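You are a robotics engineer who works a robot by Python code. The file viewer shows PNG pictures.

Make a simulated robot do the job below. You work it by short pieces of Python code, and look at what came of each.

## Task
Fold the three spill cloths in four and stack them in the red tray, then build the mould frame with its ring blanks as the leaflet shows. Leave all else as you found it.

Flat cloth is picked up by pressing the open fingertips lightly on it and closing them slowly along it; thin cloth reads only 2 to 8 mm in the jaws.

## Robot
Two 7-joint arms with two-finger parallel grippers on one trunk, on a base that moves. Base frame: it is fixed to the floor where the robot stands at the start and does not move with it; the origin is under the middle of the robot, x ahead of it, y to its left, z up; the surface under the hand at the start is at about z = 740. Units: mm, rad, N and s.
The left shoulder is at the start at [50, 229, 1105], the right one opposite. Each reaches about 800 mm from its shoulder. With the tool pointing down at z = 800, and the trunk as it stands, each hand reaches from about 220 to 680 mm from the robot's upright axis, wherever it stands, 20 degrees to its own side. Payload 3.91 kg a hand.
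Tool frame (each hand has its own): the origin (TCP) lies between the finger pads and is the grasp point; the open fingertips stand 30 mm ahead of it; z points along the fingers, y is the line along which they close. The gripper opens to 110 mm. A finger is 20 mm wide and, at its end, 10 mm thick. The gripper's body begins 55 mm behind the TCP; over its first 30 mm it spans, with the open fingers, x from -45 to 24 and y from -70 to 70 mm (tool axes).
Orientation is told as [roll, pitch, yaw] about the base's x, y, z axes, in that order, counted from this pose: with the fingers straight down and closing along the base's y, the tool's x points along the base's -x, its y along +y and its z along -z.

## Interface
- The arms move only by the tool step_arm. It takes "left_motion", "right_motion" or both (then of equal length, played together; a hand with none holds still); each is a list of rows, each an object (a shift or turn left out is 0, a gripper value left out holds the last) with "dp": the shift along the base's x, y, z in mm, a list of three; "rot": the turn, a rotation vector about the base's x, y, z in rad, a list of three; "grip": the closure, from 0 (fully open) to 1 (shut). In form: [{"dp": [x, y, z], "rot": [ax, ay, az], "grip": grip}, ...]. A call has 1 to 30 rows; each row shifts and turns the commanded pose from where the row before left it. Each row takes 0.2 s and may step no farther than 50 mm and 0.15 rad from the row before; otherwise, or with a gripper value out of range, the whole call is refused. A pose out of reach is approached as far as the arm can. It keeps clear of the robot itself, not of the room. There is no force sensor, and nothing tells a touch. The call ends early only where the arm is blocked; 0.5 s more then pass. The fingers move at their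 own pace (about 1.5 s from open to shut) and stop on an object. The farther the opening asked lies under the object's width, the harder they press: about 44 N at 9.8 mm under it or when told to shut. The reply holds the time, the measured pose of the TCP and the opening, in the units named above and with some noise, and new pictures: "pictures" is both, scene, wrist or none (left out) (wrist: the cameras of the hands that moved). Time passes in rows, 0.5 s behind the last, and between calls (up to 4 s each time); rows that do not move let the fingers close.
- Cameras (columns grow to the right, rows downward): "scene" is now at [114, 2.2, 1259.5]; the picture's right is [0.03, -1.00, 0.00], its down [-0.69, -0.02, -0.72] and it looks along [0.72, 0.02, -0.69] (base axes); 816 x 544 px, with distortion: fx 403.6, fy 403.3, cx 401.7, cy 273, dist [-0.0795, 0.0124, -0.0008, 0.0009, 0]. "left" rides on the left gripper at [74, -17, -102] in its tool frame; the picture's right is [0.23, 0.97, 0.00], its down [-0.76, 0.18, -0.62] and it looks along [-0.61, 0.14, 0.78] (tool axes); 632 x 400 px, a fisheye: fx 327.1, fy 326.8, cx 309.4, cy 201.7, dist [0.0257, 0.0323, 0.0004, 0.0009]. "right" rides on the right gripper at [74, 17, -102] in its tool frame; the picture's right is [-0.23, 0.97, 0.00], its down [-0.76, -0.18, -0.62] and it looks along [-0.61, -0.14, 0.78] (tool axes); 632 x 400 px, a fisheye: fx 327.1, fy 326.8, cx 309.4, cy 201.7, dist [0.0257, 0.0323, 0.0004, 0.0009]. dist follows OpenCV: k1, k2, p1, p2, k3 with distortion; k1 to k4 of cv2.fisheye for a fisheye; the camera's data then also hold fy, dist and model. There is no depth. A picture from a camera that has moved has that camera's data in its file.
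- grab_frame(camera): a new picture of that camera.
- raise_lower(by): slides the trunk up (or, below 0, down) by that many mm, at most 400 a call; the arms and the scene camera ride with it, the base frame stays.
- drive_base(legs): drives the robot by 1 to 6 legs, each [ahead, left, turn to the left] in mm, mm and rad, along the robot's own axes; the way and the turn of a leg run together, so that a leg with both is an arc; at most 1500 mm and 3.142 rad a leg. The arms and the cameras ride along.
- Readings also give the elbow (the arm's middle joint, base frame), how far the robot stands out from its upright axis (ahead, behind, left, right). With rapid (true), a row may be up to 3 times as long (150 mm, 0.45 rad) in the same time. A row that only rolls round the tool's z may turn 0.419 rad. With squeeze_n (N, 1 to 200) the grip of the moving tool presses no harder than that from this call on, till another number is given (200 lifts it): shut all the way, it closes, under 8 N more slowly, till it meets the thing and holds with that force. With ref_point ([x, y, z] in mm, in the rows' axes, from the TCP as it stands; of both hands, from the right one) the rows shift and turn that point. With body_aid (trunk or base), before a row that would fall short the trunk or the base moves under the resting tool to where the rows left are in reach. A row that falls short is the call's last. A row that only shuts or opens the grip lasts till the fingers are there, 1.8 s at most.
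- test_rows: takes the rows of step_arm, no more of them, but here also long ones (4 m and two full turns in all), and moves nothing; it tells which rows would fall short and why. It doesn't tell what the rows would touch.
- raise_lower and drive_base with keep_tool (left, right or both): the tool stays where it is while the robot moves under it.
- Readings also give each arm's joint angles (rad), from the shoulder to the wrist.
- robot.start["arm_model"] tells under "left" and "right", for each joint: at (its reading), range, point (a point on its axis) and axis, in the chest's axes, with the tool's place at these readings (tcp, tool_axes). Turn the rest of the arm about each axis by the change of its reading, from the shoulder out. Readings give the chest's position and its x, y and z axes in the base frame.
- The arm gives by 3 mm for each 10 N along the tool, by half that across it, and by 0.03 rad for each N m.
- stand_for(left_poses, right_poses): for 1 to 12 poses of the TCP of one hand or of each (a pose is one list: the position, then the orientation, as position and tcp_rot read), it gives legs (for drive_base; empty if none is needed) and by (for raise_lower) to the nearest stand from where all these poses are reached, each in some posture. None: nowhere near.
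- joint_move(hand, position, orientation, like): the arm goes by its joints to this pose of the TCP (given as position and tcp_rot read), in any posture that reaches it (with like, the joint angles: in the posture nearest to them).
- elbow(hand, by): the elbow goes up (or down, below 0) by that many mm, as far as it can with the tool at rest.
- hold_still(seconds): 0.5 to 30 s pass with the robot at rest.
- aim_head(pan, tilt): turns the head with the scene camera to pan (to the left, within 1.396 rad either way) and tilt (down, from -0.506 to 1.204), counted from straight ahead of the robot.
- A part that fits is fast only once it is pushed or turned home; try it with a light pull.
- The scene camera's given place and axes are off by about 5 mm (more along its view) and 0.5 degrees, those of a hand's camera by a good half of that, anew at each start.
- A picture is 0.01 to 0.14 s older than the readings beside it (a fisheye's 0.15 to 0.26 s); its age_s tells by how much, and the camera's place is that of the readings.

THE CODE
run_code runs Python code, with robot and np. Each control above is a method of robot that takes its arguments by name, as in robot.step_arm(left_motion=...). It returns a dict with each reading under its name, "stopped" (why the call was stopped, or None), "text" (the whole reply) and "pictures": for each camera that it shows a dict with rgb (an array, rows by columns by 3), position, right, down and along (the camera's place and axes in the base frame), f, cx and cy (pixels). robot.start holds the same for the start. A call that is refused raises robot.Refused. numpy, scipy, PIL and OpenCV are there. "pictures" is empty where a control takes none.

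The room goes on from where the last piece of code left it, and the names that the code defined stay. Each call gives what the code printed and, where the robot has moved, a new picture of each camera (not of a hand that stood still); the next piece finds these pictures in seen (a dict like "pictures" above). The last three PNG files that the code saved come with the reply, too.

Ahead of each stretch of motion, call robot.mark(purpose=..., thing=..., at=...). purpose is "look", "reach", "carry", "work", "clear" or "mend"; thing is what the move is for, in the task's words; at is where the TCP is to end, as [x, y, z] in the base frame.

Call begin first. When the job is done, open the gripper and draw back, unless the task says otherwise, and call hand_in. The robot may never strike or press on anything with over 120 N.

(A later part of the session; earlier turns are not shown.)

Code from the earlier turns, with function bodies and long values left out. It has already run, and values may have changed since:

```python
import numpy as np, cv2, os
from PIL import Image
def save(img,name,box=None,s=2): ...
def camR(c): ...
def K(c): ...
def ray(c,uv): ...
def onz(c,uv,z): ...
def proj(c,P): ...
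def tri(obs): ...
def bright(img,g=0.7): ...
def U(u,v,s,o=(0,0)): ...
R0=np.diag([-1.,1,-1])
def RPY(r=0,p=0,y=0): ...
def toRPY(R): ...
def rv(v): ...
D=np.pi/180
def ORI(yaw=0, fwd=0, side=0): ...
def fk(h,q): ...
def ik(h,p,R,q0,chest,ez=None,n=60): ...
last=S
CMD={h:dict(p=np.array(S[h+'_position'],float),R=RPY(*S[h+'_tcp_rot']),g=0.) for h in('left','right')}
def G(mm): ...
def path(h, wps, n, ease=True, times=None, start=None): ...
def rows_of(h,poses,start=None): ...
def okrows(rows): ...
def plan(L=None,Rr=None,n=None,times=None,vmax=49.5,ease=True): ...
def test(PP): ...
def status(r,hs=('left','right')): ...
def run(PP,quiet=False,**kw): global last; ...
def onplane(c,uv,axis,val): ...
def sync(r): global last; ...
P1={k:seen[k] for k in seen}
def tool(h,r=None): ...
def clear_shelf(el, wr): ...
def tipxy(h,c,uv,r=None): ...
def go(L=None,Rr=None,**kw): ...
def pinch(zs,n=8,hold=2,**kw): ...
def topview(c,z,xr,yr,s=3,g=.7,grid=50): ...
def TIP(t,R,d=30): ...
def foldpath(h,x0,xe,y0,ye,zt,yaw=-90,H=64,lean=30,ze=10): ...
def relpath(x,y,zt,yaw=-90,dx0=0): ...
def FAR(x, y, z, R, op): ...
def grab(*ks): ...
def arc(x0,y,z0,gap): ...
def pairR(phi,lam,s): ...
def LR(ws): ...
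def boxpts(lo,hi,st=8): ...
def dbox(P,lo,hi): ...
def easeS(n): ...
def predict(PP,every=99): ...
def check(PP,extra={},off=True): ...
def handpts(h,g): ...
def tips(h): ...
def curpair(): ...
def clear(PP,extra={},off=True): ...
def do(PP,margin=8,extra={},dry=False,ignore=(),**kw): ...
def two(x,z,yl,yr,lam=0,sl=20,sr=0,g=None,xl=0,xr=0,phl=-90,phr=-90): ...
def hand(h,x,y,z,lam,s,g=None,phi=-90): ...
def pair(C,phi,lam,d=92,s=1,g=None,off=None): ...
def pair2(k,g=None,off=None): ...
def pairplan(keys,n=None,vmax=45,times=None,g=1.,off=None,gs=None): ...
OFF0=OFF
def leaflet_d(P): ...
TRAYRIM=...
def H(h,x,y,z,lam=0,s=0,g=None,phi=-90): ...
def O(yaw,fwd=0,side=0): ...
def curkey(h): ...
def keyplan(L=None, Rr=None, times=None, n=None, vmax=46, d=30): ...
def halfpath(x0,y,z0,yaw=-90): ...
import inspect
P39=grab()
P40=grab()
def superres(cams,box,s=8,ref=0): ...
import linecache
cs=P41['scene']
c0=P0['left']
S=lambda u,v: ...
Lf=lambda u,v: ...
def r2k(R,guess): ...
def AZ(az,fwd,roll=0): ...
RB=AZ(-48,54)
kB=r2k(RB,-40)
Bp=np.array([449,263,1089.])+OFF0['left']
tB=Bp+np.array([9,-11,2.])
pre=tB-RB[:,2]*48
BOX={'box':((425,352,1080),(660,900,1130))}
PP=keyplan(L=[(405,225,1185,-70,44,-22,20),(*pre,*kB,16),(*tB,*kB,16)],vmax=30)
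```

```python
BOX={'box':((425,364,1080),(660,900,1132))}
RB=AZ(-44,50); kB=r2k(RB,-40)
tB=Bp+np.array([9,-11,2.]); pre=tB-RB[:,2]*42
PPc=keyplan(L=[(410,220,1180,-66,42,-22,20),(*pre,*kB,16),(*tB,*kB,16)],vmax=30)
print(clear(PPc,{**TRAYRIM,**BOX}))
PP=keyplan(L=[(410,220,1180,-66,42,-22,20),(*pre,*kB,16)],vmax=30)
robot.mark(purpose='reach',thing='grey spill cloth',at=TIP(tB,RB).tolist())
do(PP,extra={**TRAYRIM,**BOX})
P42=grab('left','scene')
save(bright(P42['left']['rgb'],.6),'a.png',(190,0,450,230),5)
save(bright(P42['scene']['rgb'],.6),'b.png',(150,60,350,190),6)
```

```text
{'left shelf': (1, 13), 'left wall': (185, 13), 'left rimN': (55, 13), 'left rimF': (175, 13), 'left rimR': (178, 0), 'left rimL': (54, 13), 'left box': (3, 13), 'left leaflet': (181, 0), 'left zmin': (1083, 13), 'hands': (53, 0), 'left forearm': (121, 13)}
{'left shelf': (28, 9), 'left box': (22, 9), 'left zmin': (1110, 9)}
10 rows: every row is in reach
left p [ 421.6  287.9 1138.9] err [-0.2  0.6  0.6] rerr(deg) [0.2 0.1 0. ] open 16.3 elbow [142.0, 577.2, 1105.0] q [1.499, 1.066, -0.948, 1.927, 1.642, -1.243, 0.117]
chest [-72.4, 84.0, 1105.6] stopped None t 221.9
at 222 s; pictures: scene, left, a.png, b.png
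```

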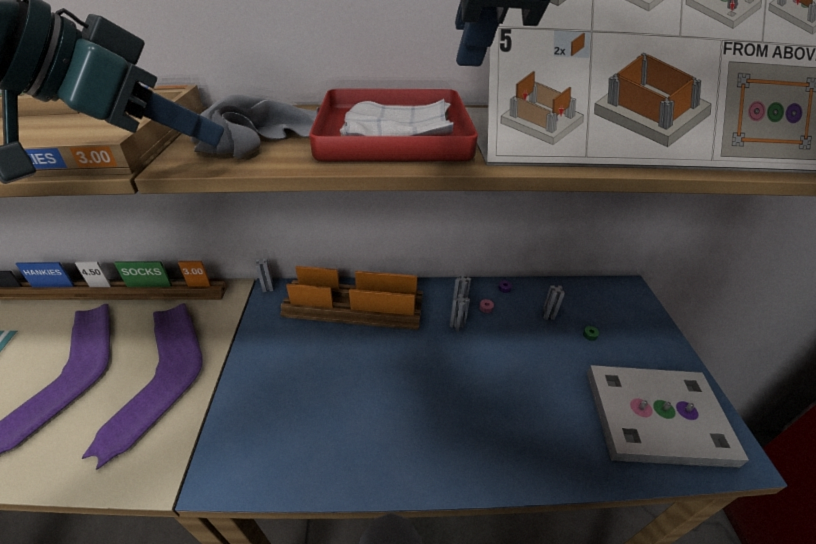

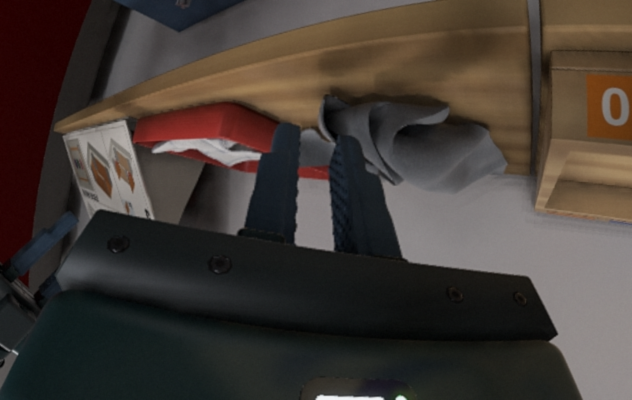

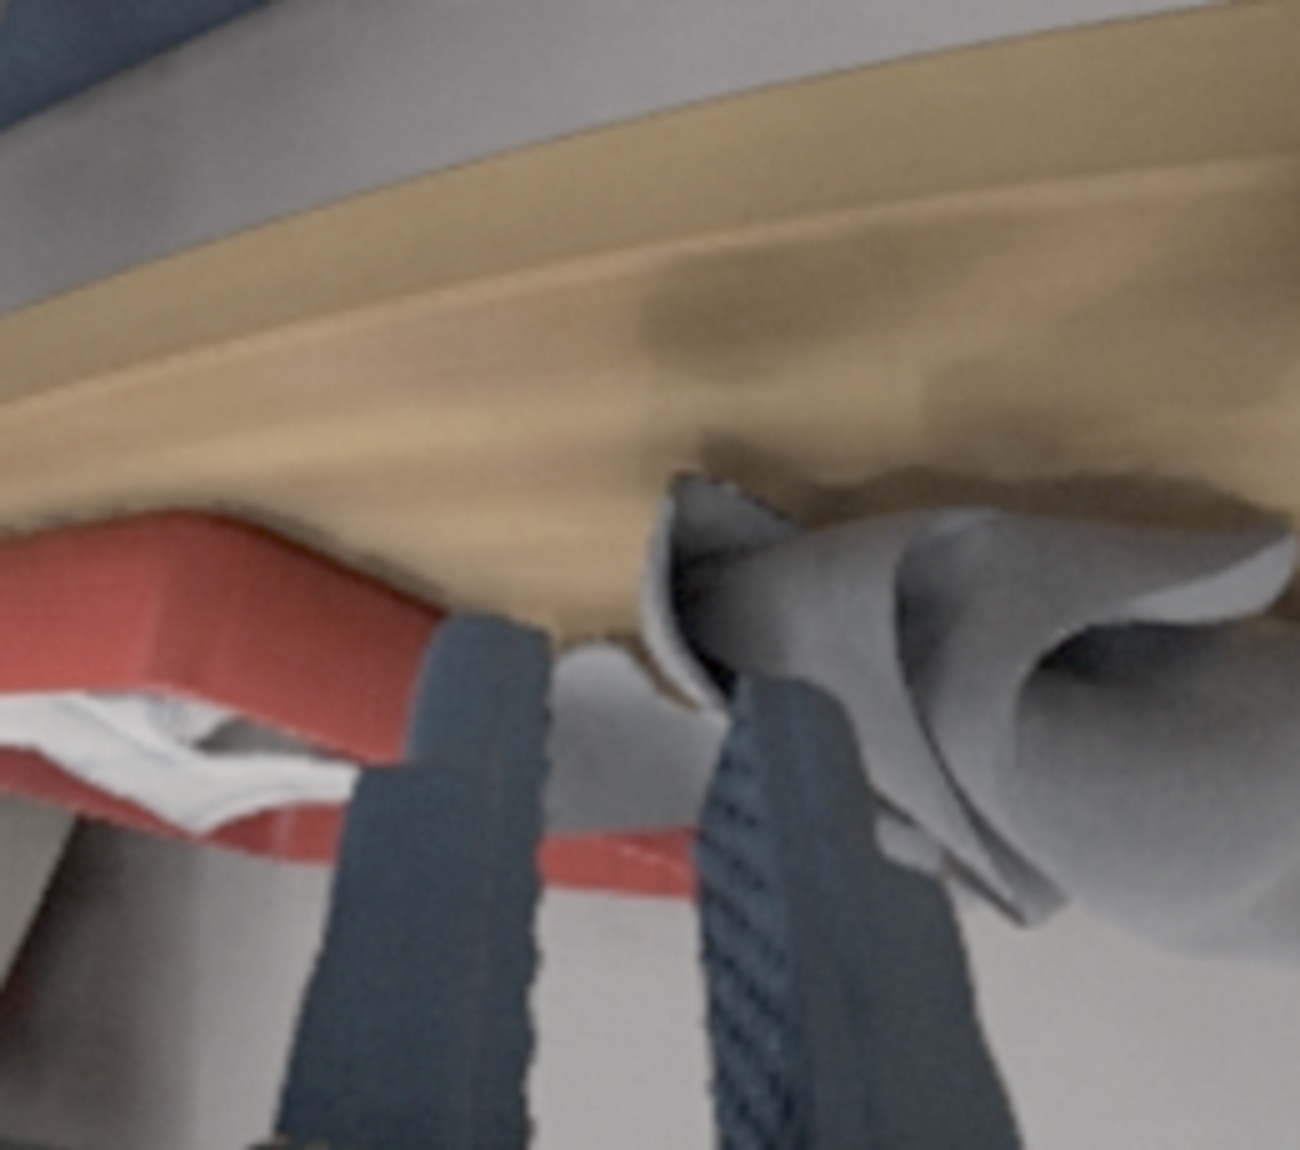

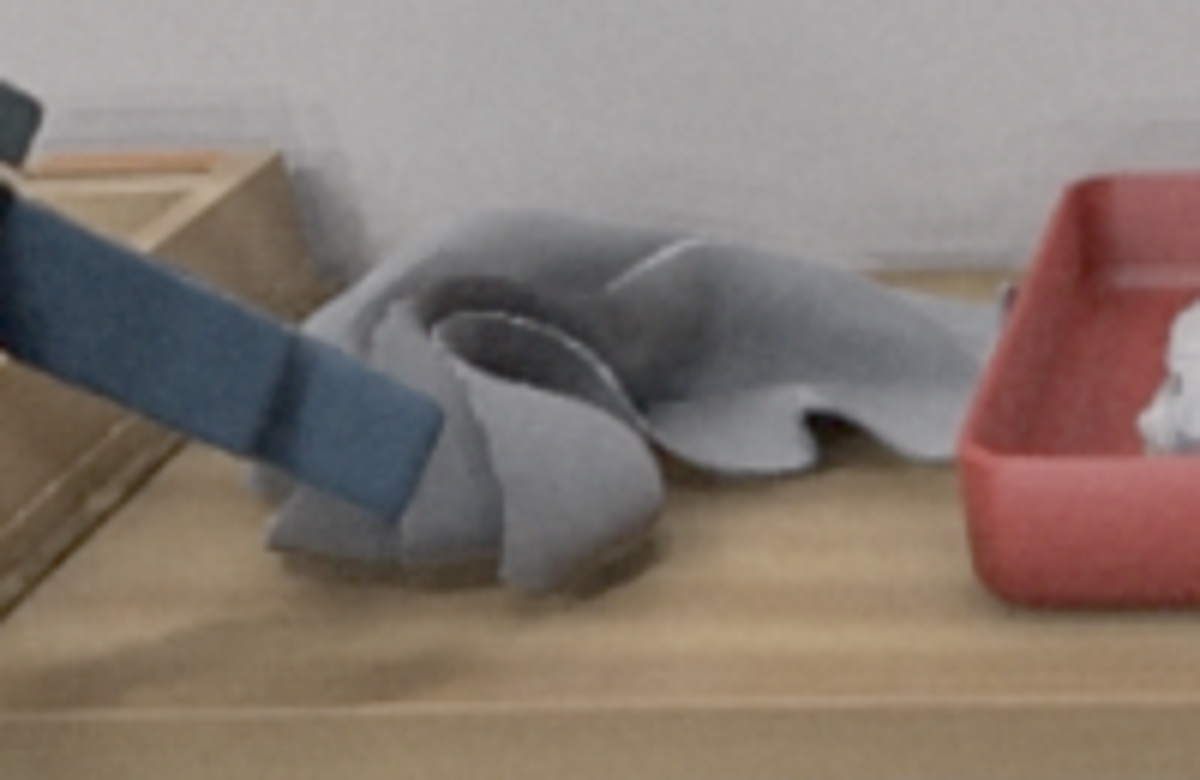

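```python
cl=P42['left']; cs=P42['scene']
Lz=lambda u,v:U(u,v,5,(190,0))
FO={'left':np.array([2.5,1.4,0]),'right':np.array([-2.5,-1.9,0])}
def intool(h,p,r=None):
    r=r or last
    return RPY(*r[h+'_tcp_rot']).T@(np.array(p)-np.array(r[h+'_position']))-FO[h]
for nm,a,b,c_ in(('B',(675,478),(535,712),(745,155)),('e1',(668,620),(530,540),(748,250)),('pleat',(905,545),(370,685),(862,243))):
    p,e=tri([(cl,Lz(*a)),(cs,S(*b)),(c0,Lf(*c_))]); p2,e2=tri([(cl,Lz(*a)),(cs,S(*b))]); p3,e3=tri([(cl,Lz(*a)),(c0,Lf(*c_))])
    print(nm,p,e,p2,e2,p3,e3,intool('left',p2),intool('left',p3))
print('shelf', onz(cl,Lz(690,450),1081))
print('box corner',tri([(cl,(549,143)),(cs,U(365,440,6,(60,70)))]),tri([(cl,(551,67)),(cs,U(415,580,6,(60,70)))]))
print(tips('left'))
```

```text
B [ 451.2  264.5 1086.4] [1.2, 1.9, 1.5] [ 451.3  265.3 1086.8] [1.4, 1.4] [ 452.1  263.9 1084.5] [0.4, 0.4] [13.4  2.9 62. ] [14.2  2.4 64.6]
e1 [ 457.2  263.7 1102.2] [2.8, 2.7, 0.2] [ 457.3  263.6 1102.1] [2.7, 2.7] [ 457.5  263.8 1100. ] [1.2, 1.2] [-1.9  5.8 56.2] [-0.3  6.1 57.6]
pleat [ 461.5  287.  1088.3] [1.4, 0.9, 0.7] [ 461.8  287.3 1088.5] [1.1, 1.1] [ 461.5  286.9 1089. ] [1.0, 1.0] [17.1 26.  55. ] [16.6 25.5 54.8]
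shelf [ 453.4  264.7 1081. ]
box corner (array([ 431.2,  371.3, 1113.8]), [0.2, 0.2]) (array([ 428.7,  371.7, 1088.3]), [0.9, 0.9])
[ 438.4  271.3 1119. ]
at 222 s; pictures: none, as the robot has not moved
```

```python
BOX={'box':((427,369,1080),(660,900,1122))}
t=tips('left')+RB@np.array([0,3.5,45.]); t1=tips('left')+RB@np.array([0,3.3,18.])
PP=keyplan(L=[(*t1,),(*t,)],times=[1.6,4],n=5)
do(PP,extra={**TRAYRIM,**BOX},ignore=('left shelf',),margin=5)
Pm=grab('left')
r=run({'left':[(CMD['left']['p'],CMD['left']['R'],g) for g in (G(10),G(4),1,1)]})
P43=grab('left','scene')
save(bright(Pm['left']['rgb'],.6),'a.png',(190,30,450,260),4)
save(bright(P43['left']['rgb'],.6),'b.png',(190,30,450,260),4)
save(bright(P43['scene']['rgb'],.6),'c.png',(150,60,350,190),6)
```

```text
{'left shelf': (0, 4), 'left box': (10, 3), 'left zmin': (1081, 4)}
5 rows: every row is in reach
left p [ 448.8  266.  1109.2] err [-0.3  0.1 -0.2] rerr(deg) [0.3 0.  0.1] open 16.3 elbow [163.0, 562.1, 1094.1] q [1.45, 0.986, -0.995, 1.883, 1.548, -1.182, 0.126]
chest [-72.5, 84.1, 1105.6] stopped None t 223.4
left p [ 448.8  265.8 1109.1] err [-0.3 -0.1 -0.3] rerr(deg) [0.3 0.  0.1] open 0.0 elbow [163.0, 562.1, 1094.1] q [1.45, 0.986, -0.995, 1.883, 1.546, -1.182, 0.126]
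chest [-72.4, 84.1, 1105.6] stopped None t 224.9
at 225 s; pictures: scene, left, a.png, b.png, c.png
```

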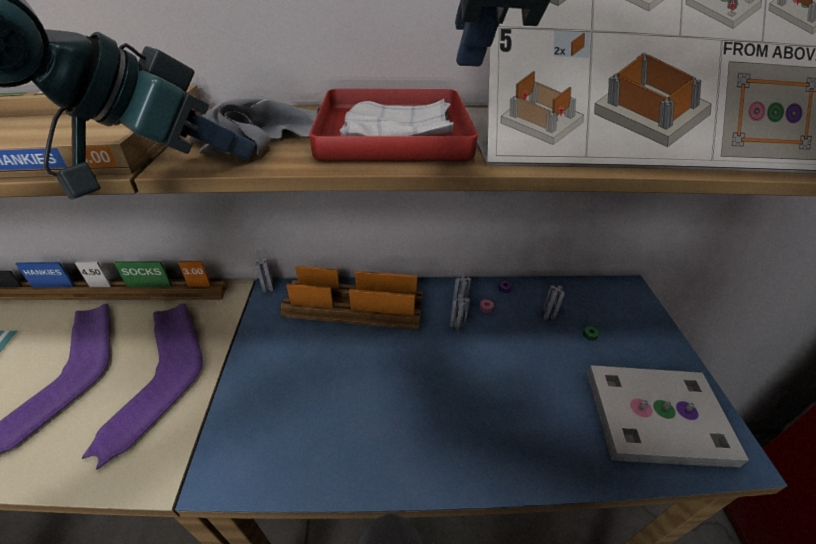

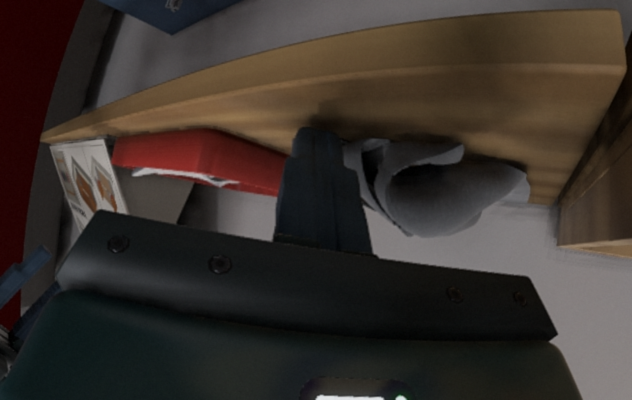

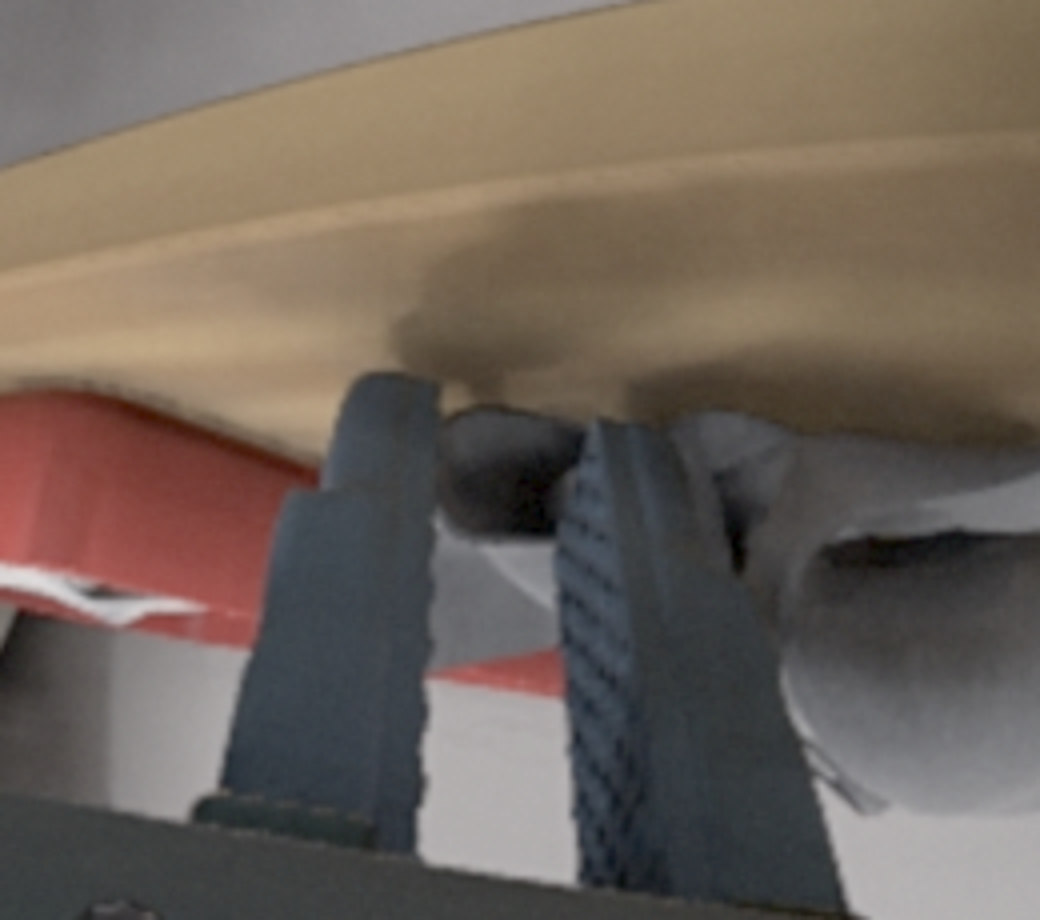

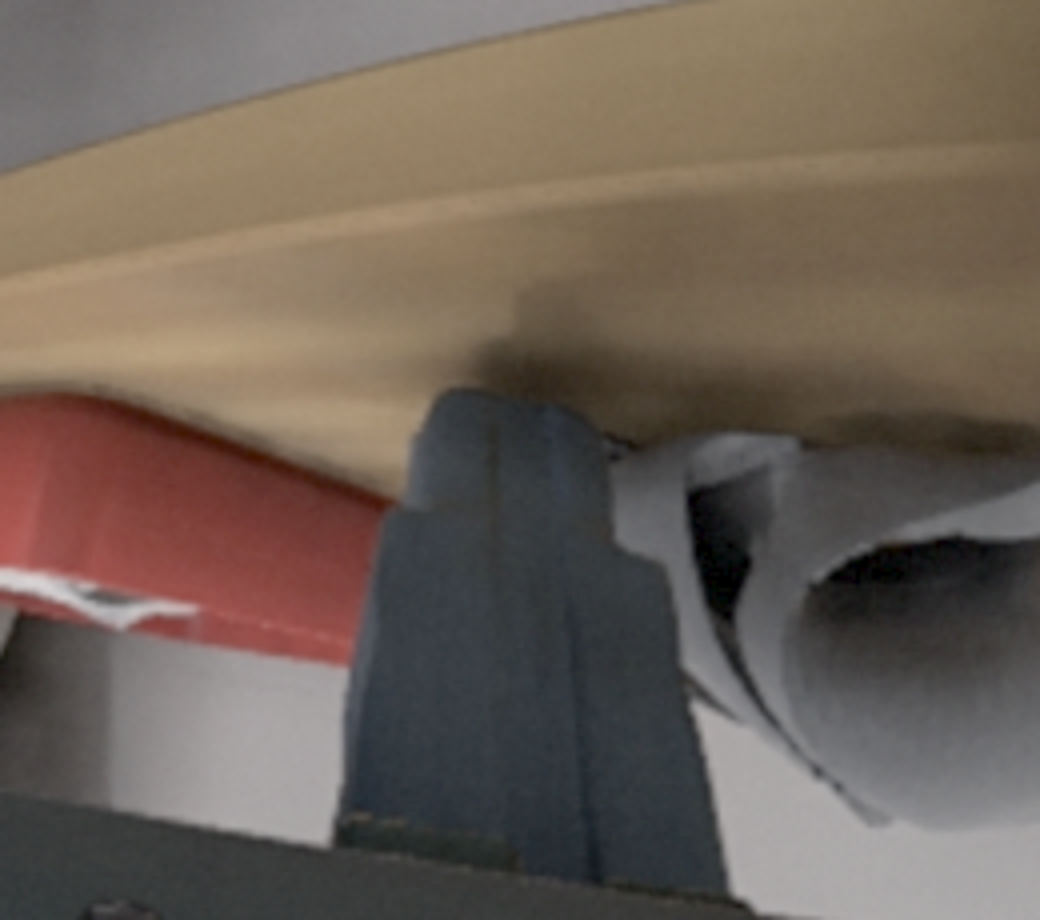

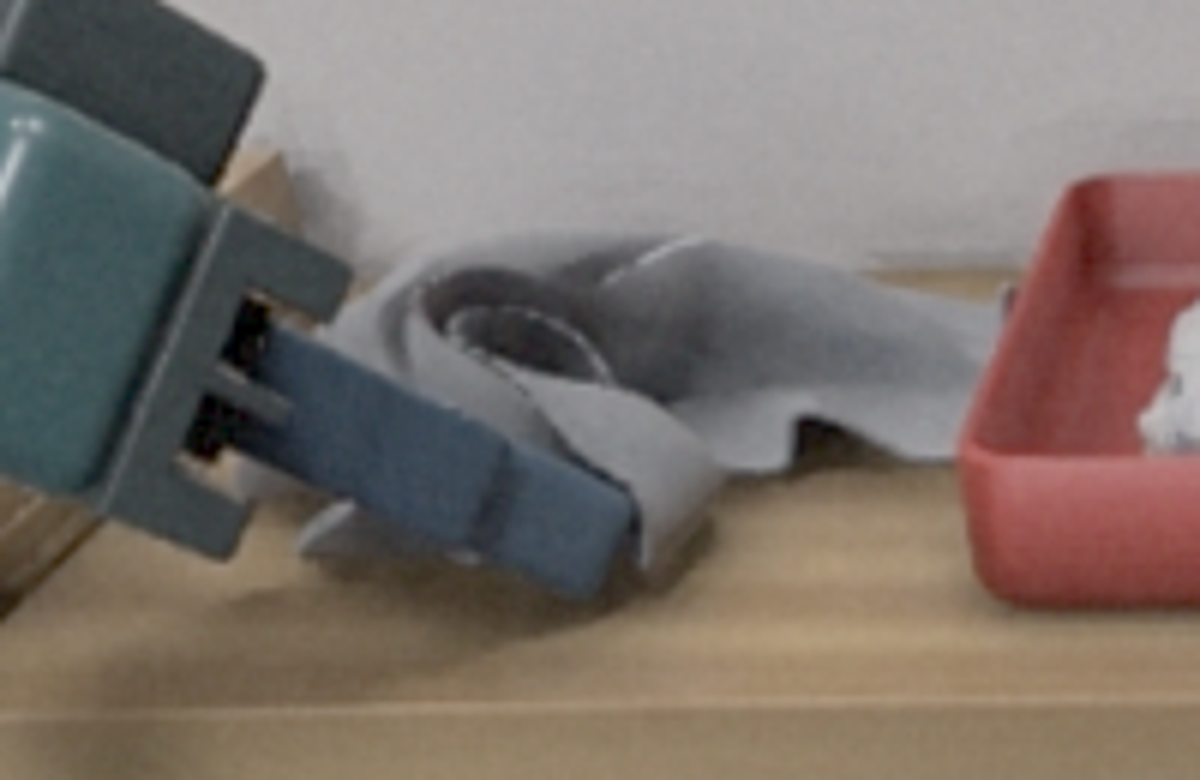

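```python
def avg(cam,n=6):
    L=[robot.grab_frame(camera=cam)['pictures'][cam] for i in range(n)]
    c=dict(L[0]); c['rgb']=np.mean([np.asarray(x['rgb'],float) for x in L],0).round().astype(np.uint8); return c
cs=avg('scene'); cr=avg('right')
save(bright(cs['rgb'],.6),'a.png',(185,85,325,170),10)
save(bright(cr['rgb'],.55),'b.png',(270,170,390,270),10)
```

```text
at 225 s; pictures: a.png, b.png
```

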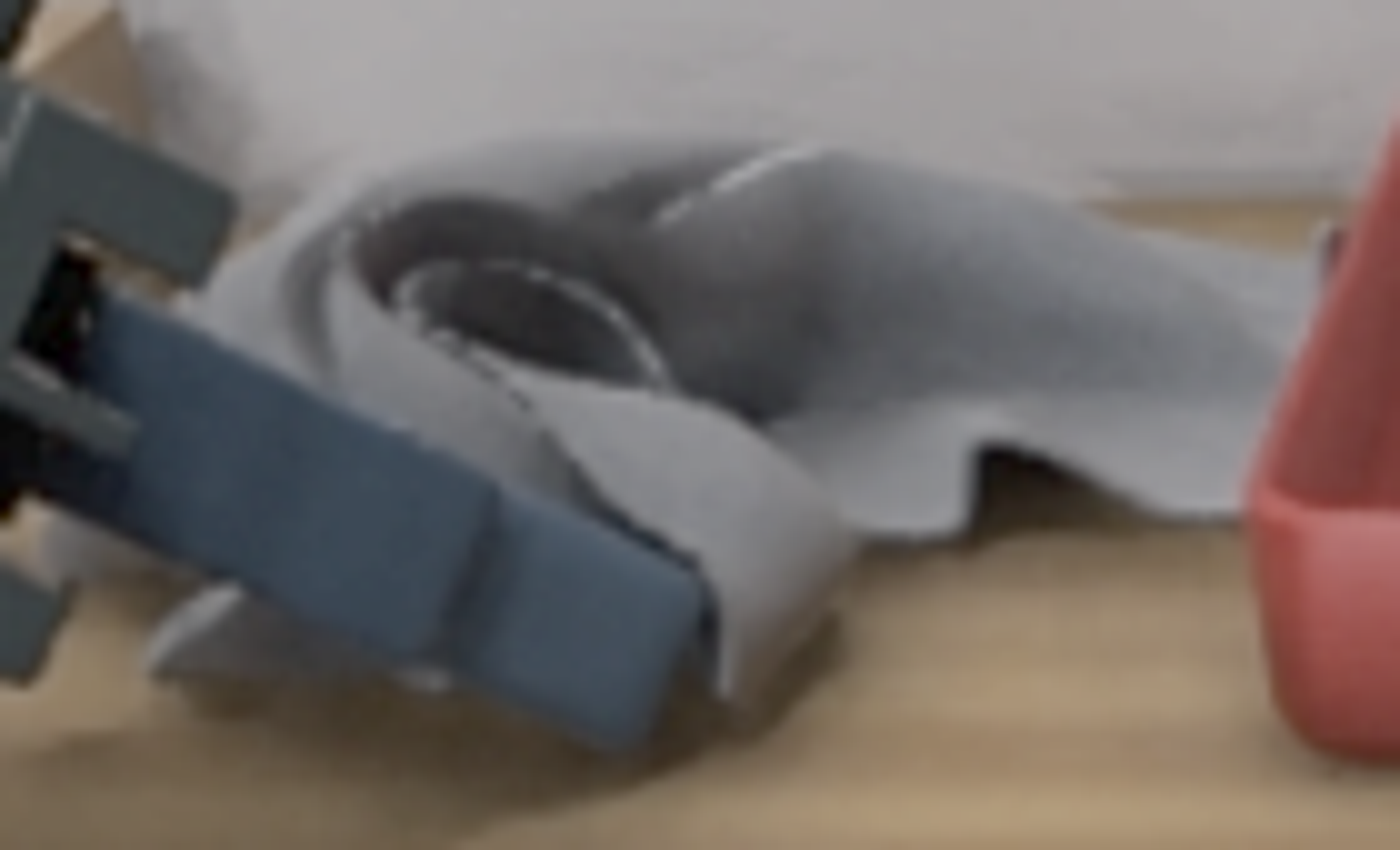

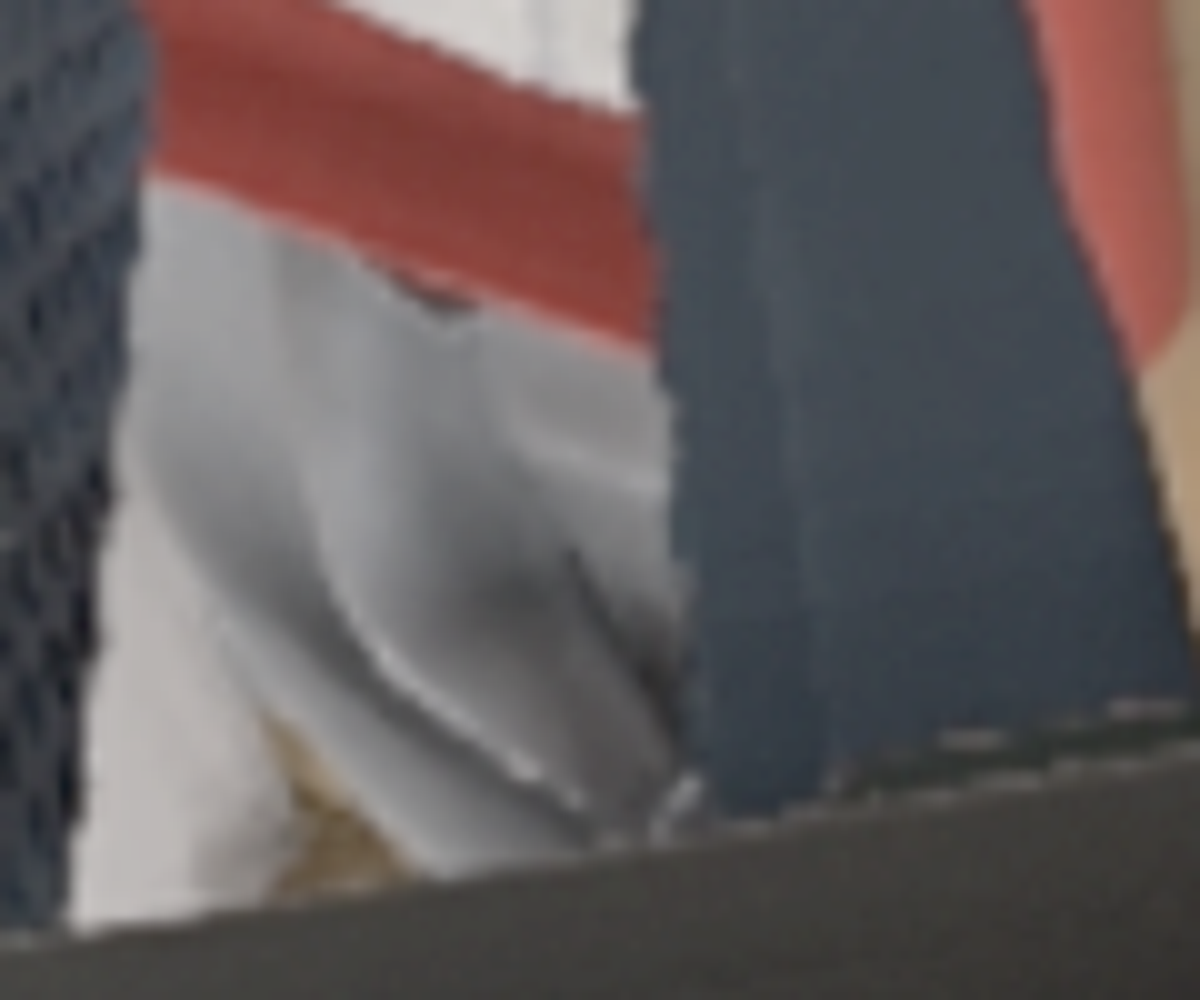

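```python
print(onz(cs,U(725,700,10,(185,85)),1085))
RB2=AZ(-42,24); kB2=r2k(RB2,-40)
t0=tips('left')
PP=keyplan(L=[(*(t0-RB[:,2]*9+[0,0,4]),None,None,None,6),(461,252,1112,*r2k(AZ(-43,36),-40),20),(466,246,1122,*kB2,30)],times=[1.2,3.5,6],n=7)
robot.mark(purpose='mend',thing='grey spill cloth',at=TIP([474,238,1085],RB2).tolist())
do(PP,extra={**TRAYRIM,**BOX},ignore=('left shelf',),margin=5)
P44={k:avg(k,4) for k in('left','scene')}
save(bright(P44['left']['rgb'],.6),'a.png',(190,0,450,230),5)
save(bright(P44['scene']['rgb'],.6),'b.png',(185,85,325,170),10)
```

```text
[ 460.8  242.  1085. ]
{'left shelf': (2, 0), 'left box': (10, 0), 'left zmin': (1084, 0)}
7 rows: every row is in reach
left p [ 456.3  254.8 1149.1] err [-0.6  0.6 -0.3] rerr(deg) [-0.   0.2 -0. ] open 29.8 elbow [226.9, 490.2, 1159.0] q [1.747, 0.665, -1.114, 1.494, 1.623, -1.73, 0.14]
chest [-72.5, 84.0, 1105.6] stopped None t 227.0
at 227 s; pictures: scene, left, a.png, b.png
```

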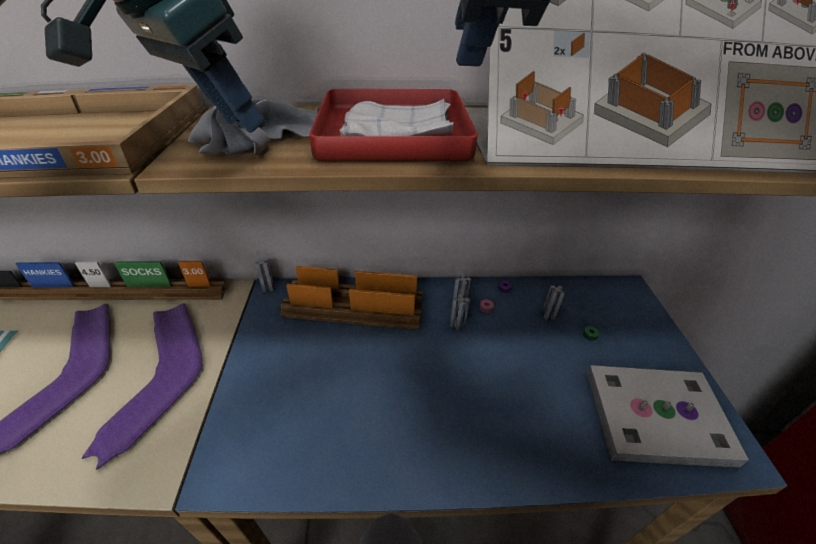

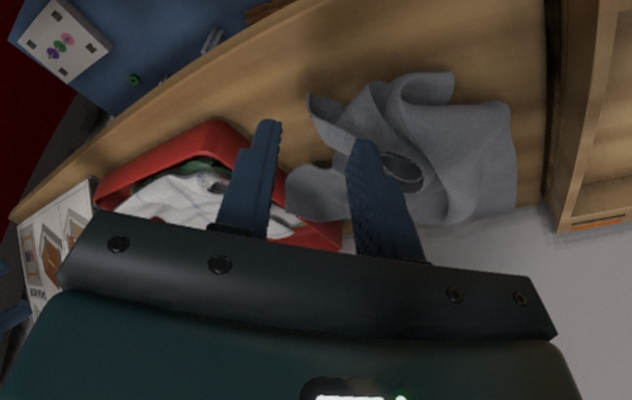

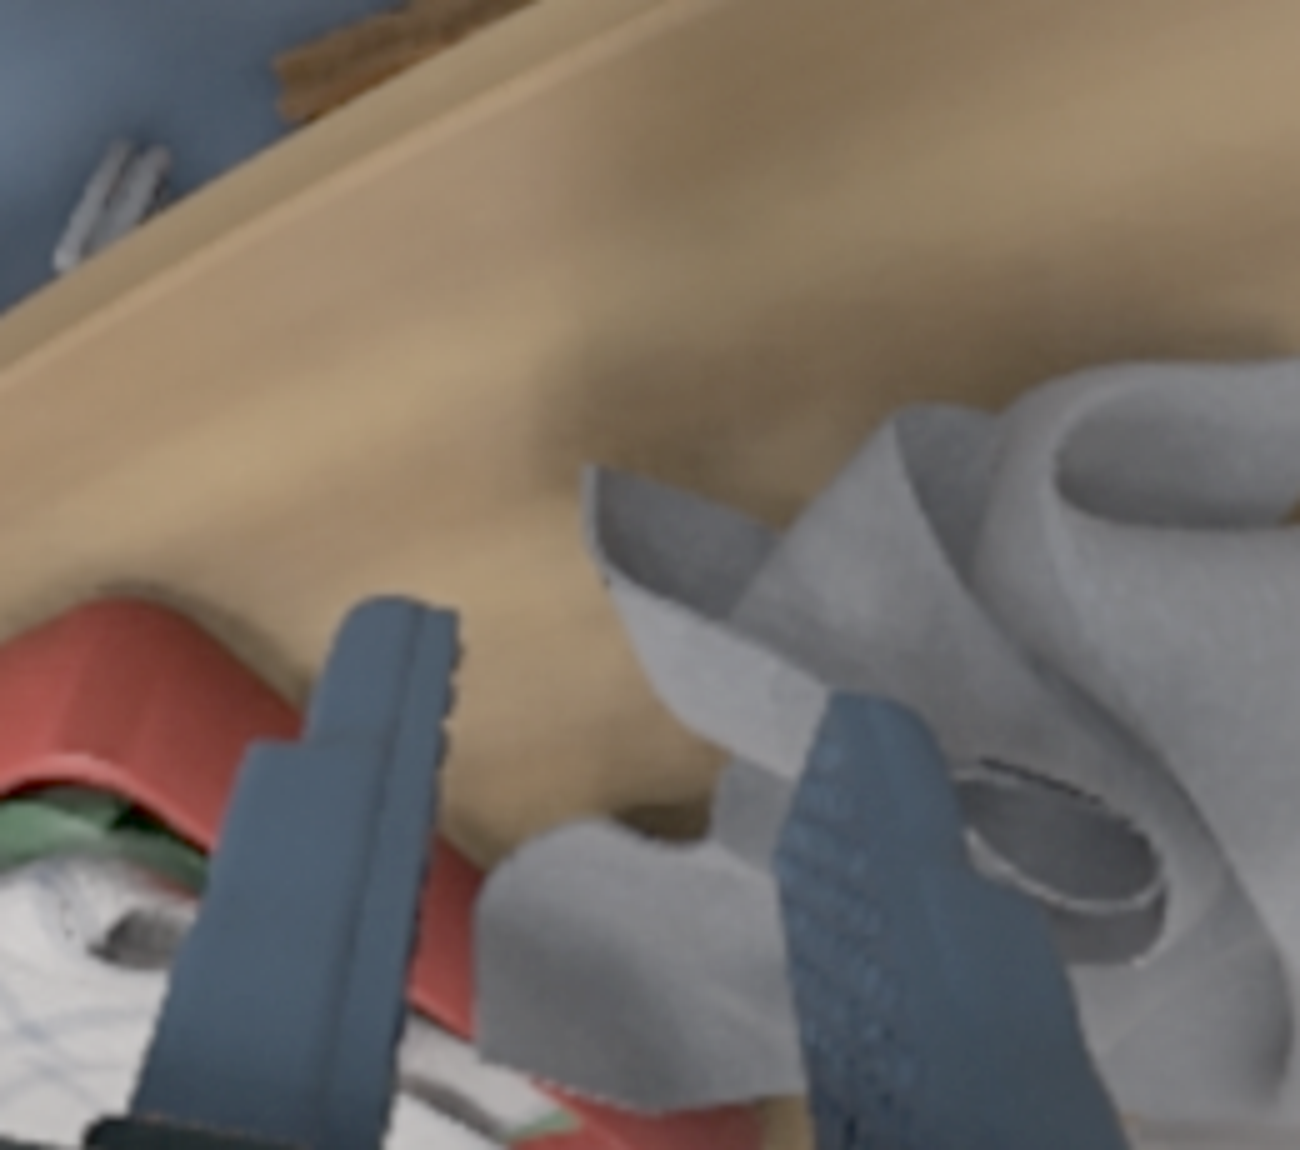

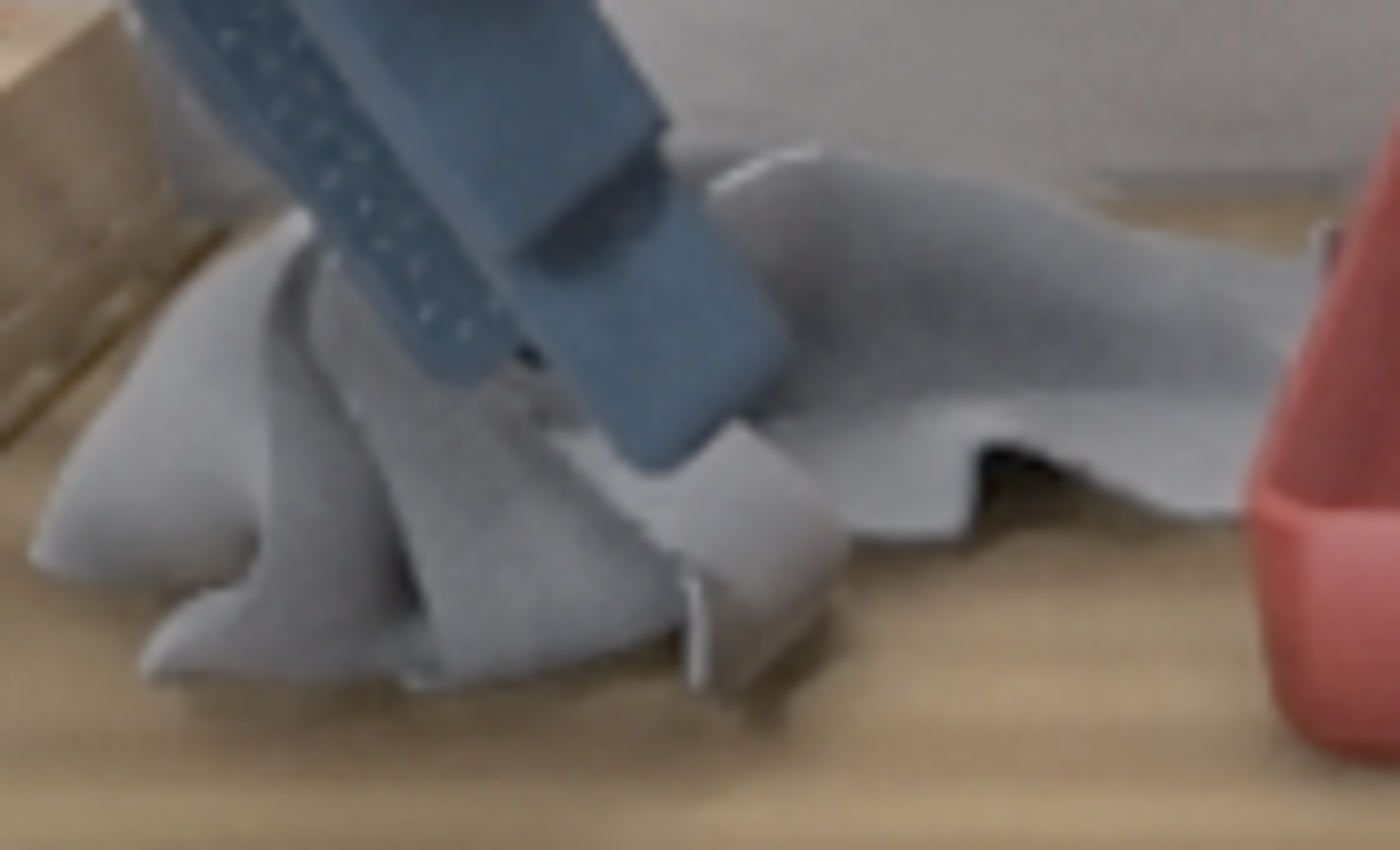

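```python
cl=P44['left']; cs=P44['scene']; S2=lambda u,v:U(u,v,10,(185,85))
print('B',tri([(cl,Lz(595,467)),(cs,S2(695,688))]))
print('bend',tri([(cl,Lz(603,565)),(cs,S2(690,560))]))
print('hem2',tri([(cl,Lz(730,625)),(cs,S2(630,505))]))
print('hem3',tri([(cl,Lz(830,685)),(cs,S2(560,440))]))
print('pleat tip',tri([(cl,Lz(895,420)),(cs,S2(445,680))]))
for z in(1084,1088): print(z,'lower hem',onz(cl,Lz(690,497),z),onz(cl,Lz(775,530),z),'pleat hem',onz(cl,Lz(785,530),z),onz(cl,Lz(735,615),z), 'sc lower',onz(cs,S2(735,692),z),onz(cs,S2(820,605),z),onz(cs,S2(680,622),z))
print('sil',tri([(cl,Lz(665,705)),(cs,S2(848,535))]))
Image.fromarray(topview(cl,1088,(430,530),(195,305),s=9,grid=10,g=.6)).save('a.png')
print(tips('left'),CMD['left']['R'])
```

```text
B (array([ 459.7,  244.9, 1086.7]), [0.4, 0.4])
bend (array([ 463.8,  244.4, 1098.6]), [1.4, 1.4])
hem2 (array([ 474.5,  253.6, 1101. ]), [1.1, 1.1])
hem3 (array([ 481. ,  262.1, 1106.4]), [0.8, 0.8])
pleat tip (array([ 466.9,  275.5, 1085.4]), [0.0, 0.0])
1084 lower hem [ 469.5  250.8 1084. ] [ 477.7  257.  1084. ] pleat hem [ 478.1  258.  1084. ] [ 488.5  246.8 1084. ] sc lower [ 465.5  242.4 1084. ] [ 489.6  239.3 1084. ] [ 485.4  254.5 1084. ]
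1088 lower hem [ 466.2  252.8 1088. ] [ 474.2  258.8 1088. ] pleat hem [ 474.6  259.8 1088. ] [ 484.6  248.9 1088. ] sc lower [ 456.2  238.9 1088. ] [ 479.8  235.8 1088. ] [ 475.7  250.7 1088. ]
sil (array([ 493.1,  235.6, 1090.8]), [0.2, 0.2])
[ 466.  246. 1122.] [[-0.7  0.7  0.3]
 [ 0.6  0.7 -0.3]
 [-0.4 -0.  -0.9]]
at 227 s; pictures: a.png
```

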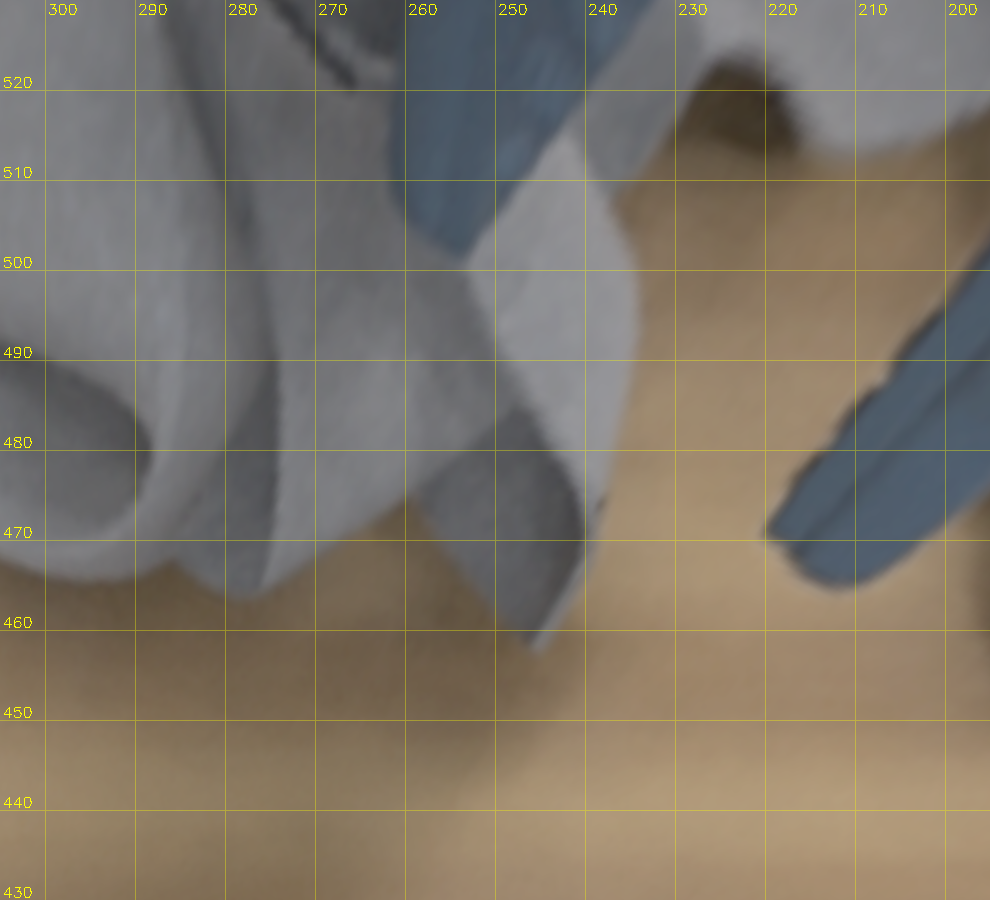

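```python
RB3=AZ(28,47); kB3=r2k(RB3,20); print(kB3)
tg=np.array([480.5,244.5,1090.]); 
PP=keyplan(L=[(458,237,1121,*r2k(AZ(-5,38),0),32),(*(tg-RB3[:,2]*26+[0,0,3]),*kB3,32),(*tg,*kB3,32)],times=[5,10.5,14])
do(PP,extra={**TRAYRIM,**BOX},ignore=('left shelf',),margin=5)
P45={k:avg(k,3) for k in('left','scene')}
save(bright(P45['left']['rgb'],.6),'a.png',(190,30,450,260),4)
save(bright(P45['scene']['rgb'],.6),'b.png',(185,85,325,170),8)
```

```text
(np.float64(19.93190855160622), np.float64(43.43604453105571), np.float64(20.08109181154868))
{'left shelf': (0, 15), 'left rimN': (21, 15), 'left rimL': (20, 15), 'left zmin': (1082, 15), 'hands': (34, 11)}
16 rows: every row is in reach
left p [ 460.6  234.5 1110.7] err [-0.5  0.3  0.2] rerr(deg) [ 0.   0.2 -0.3] open 31.3 elbow [237.1, 450.1, 1206.1] q [1.946, 0.524, -1.587, 1.798, 1.107, -1.784, 1.641]
chest [-72.1, 83.9, 1103.9] stopped None t 230.5
at 230 s; pictures: scene, left, a.png, b.png
```

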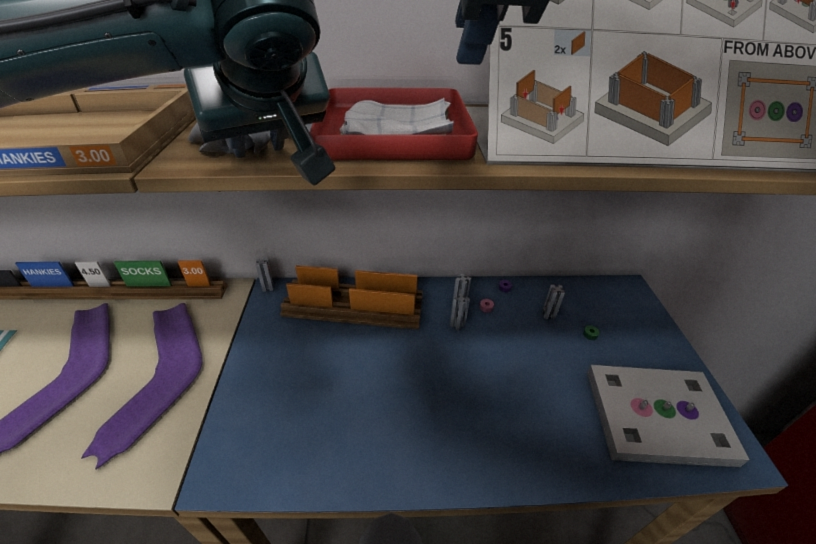

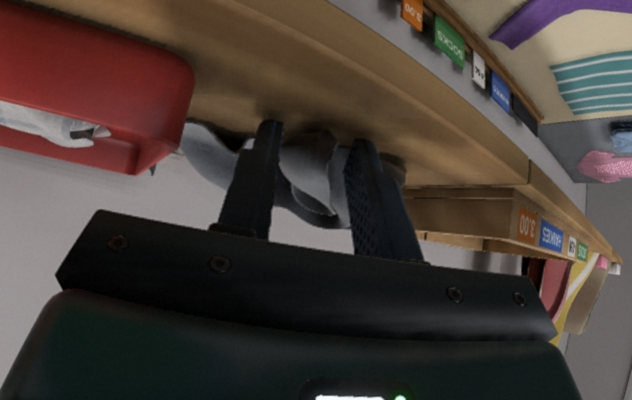

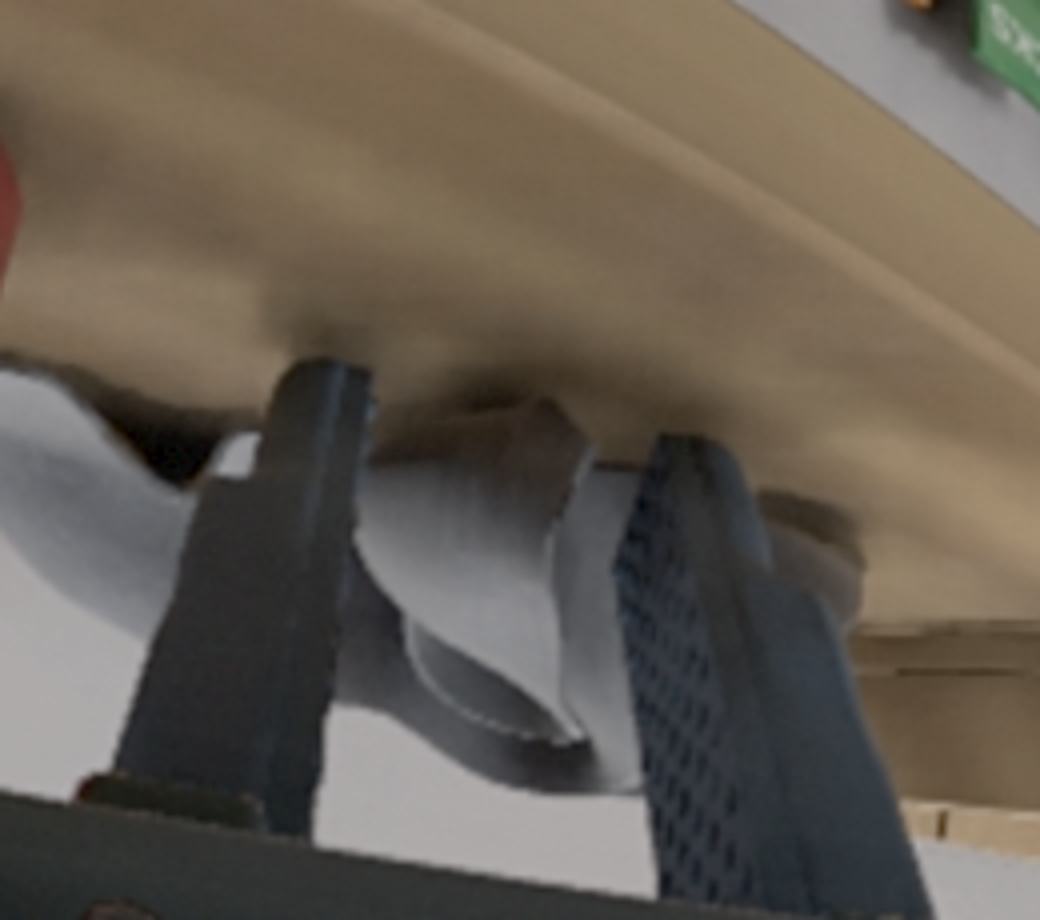

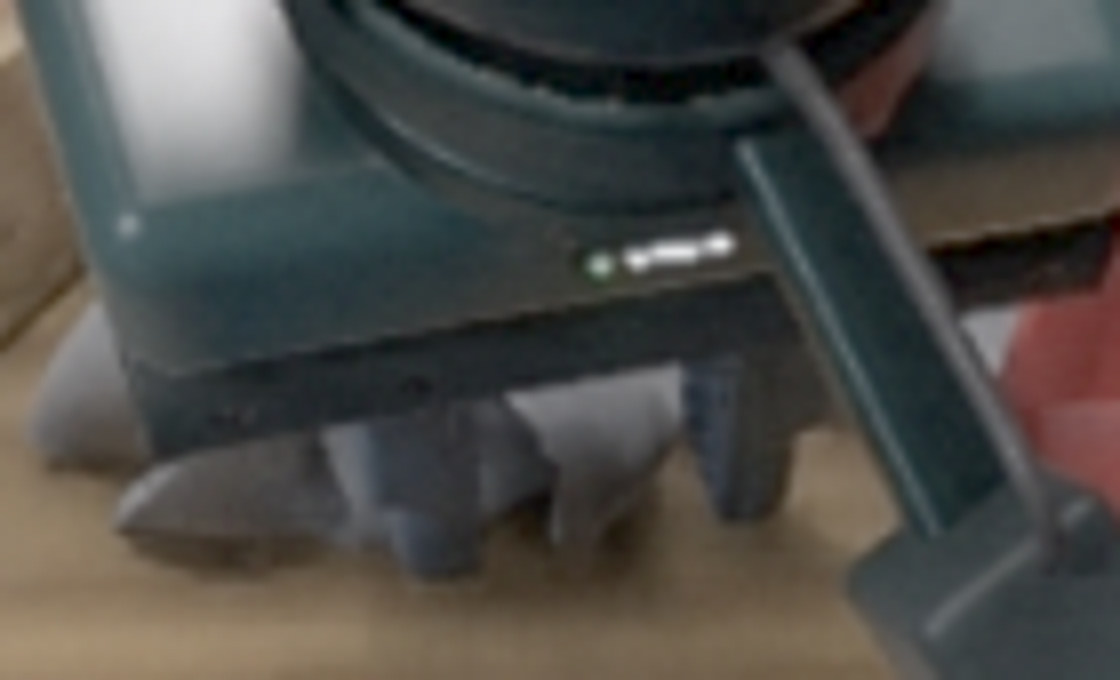

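```python
robot.mark(purpose='work',thing='grey spill cloth',at=CMD['left']['p'].tolist())
c=CMD['left']; u=np.array([np.cos(28*D),np.sin(28*D),0])
r=run({'left':[(c['p']+u*3*min(1,(i+1)/4),c['R'],G(max(0,32-7*(i+1)))) for i in range(6)]})
P46={k:avg(k,3) for k in('left','scene')}
save(bright(P46['left']['rgb'],.6),'a.png',(190,30,450,260),4)
save(bright(P46['scene']['rgb'],.6),'b.png',(185,85,325,170),8)
```

```text
left p [ 463.4  236.4 1110.5] err [-0.4  0.8  0. ] rerr(deg) [ 0.1  0.1 -0.3] open 1.9 elbow [236.9, 450.9, 1205.0] q [1.943, 0.525, -1.588, 1.791, 1.101, -1.778, 1.632]
chest [-72.1, 84.0, 1103.9] stopped None t 246.8
at 247 s; pictures: scene, left, a.png, b.png
```

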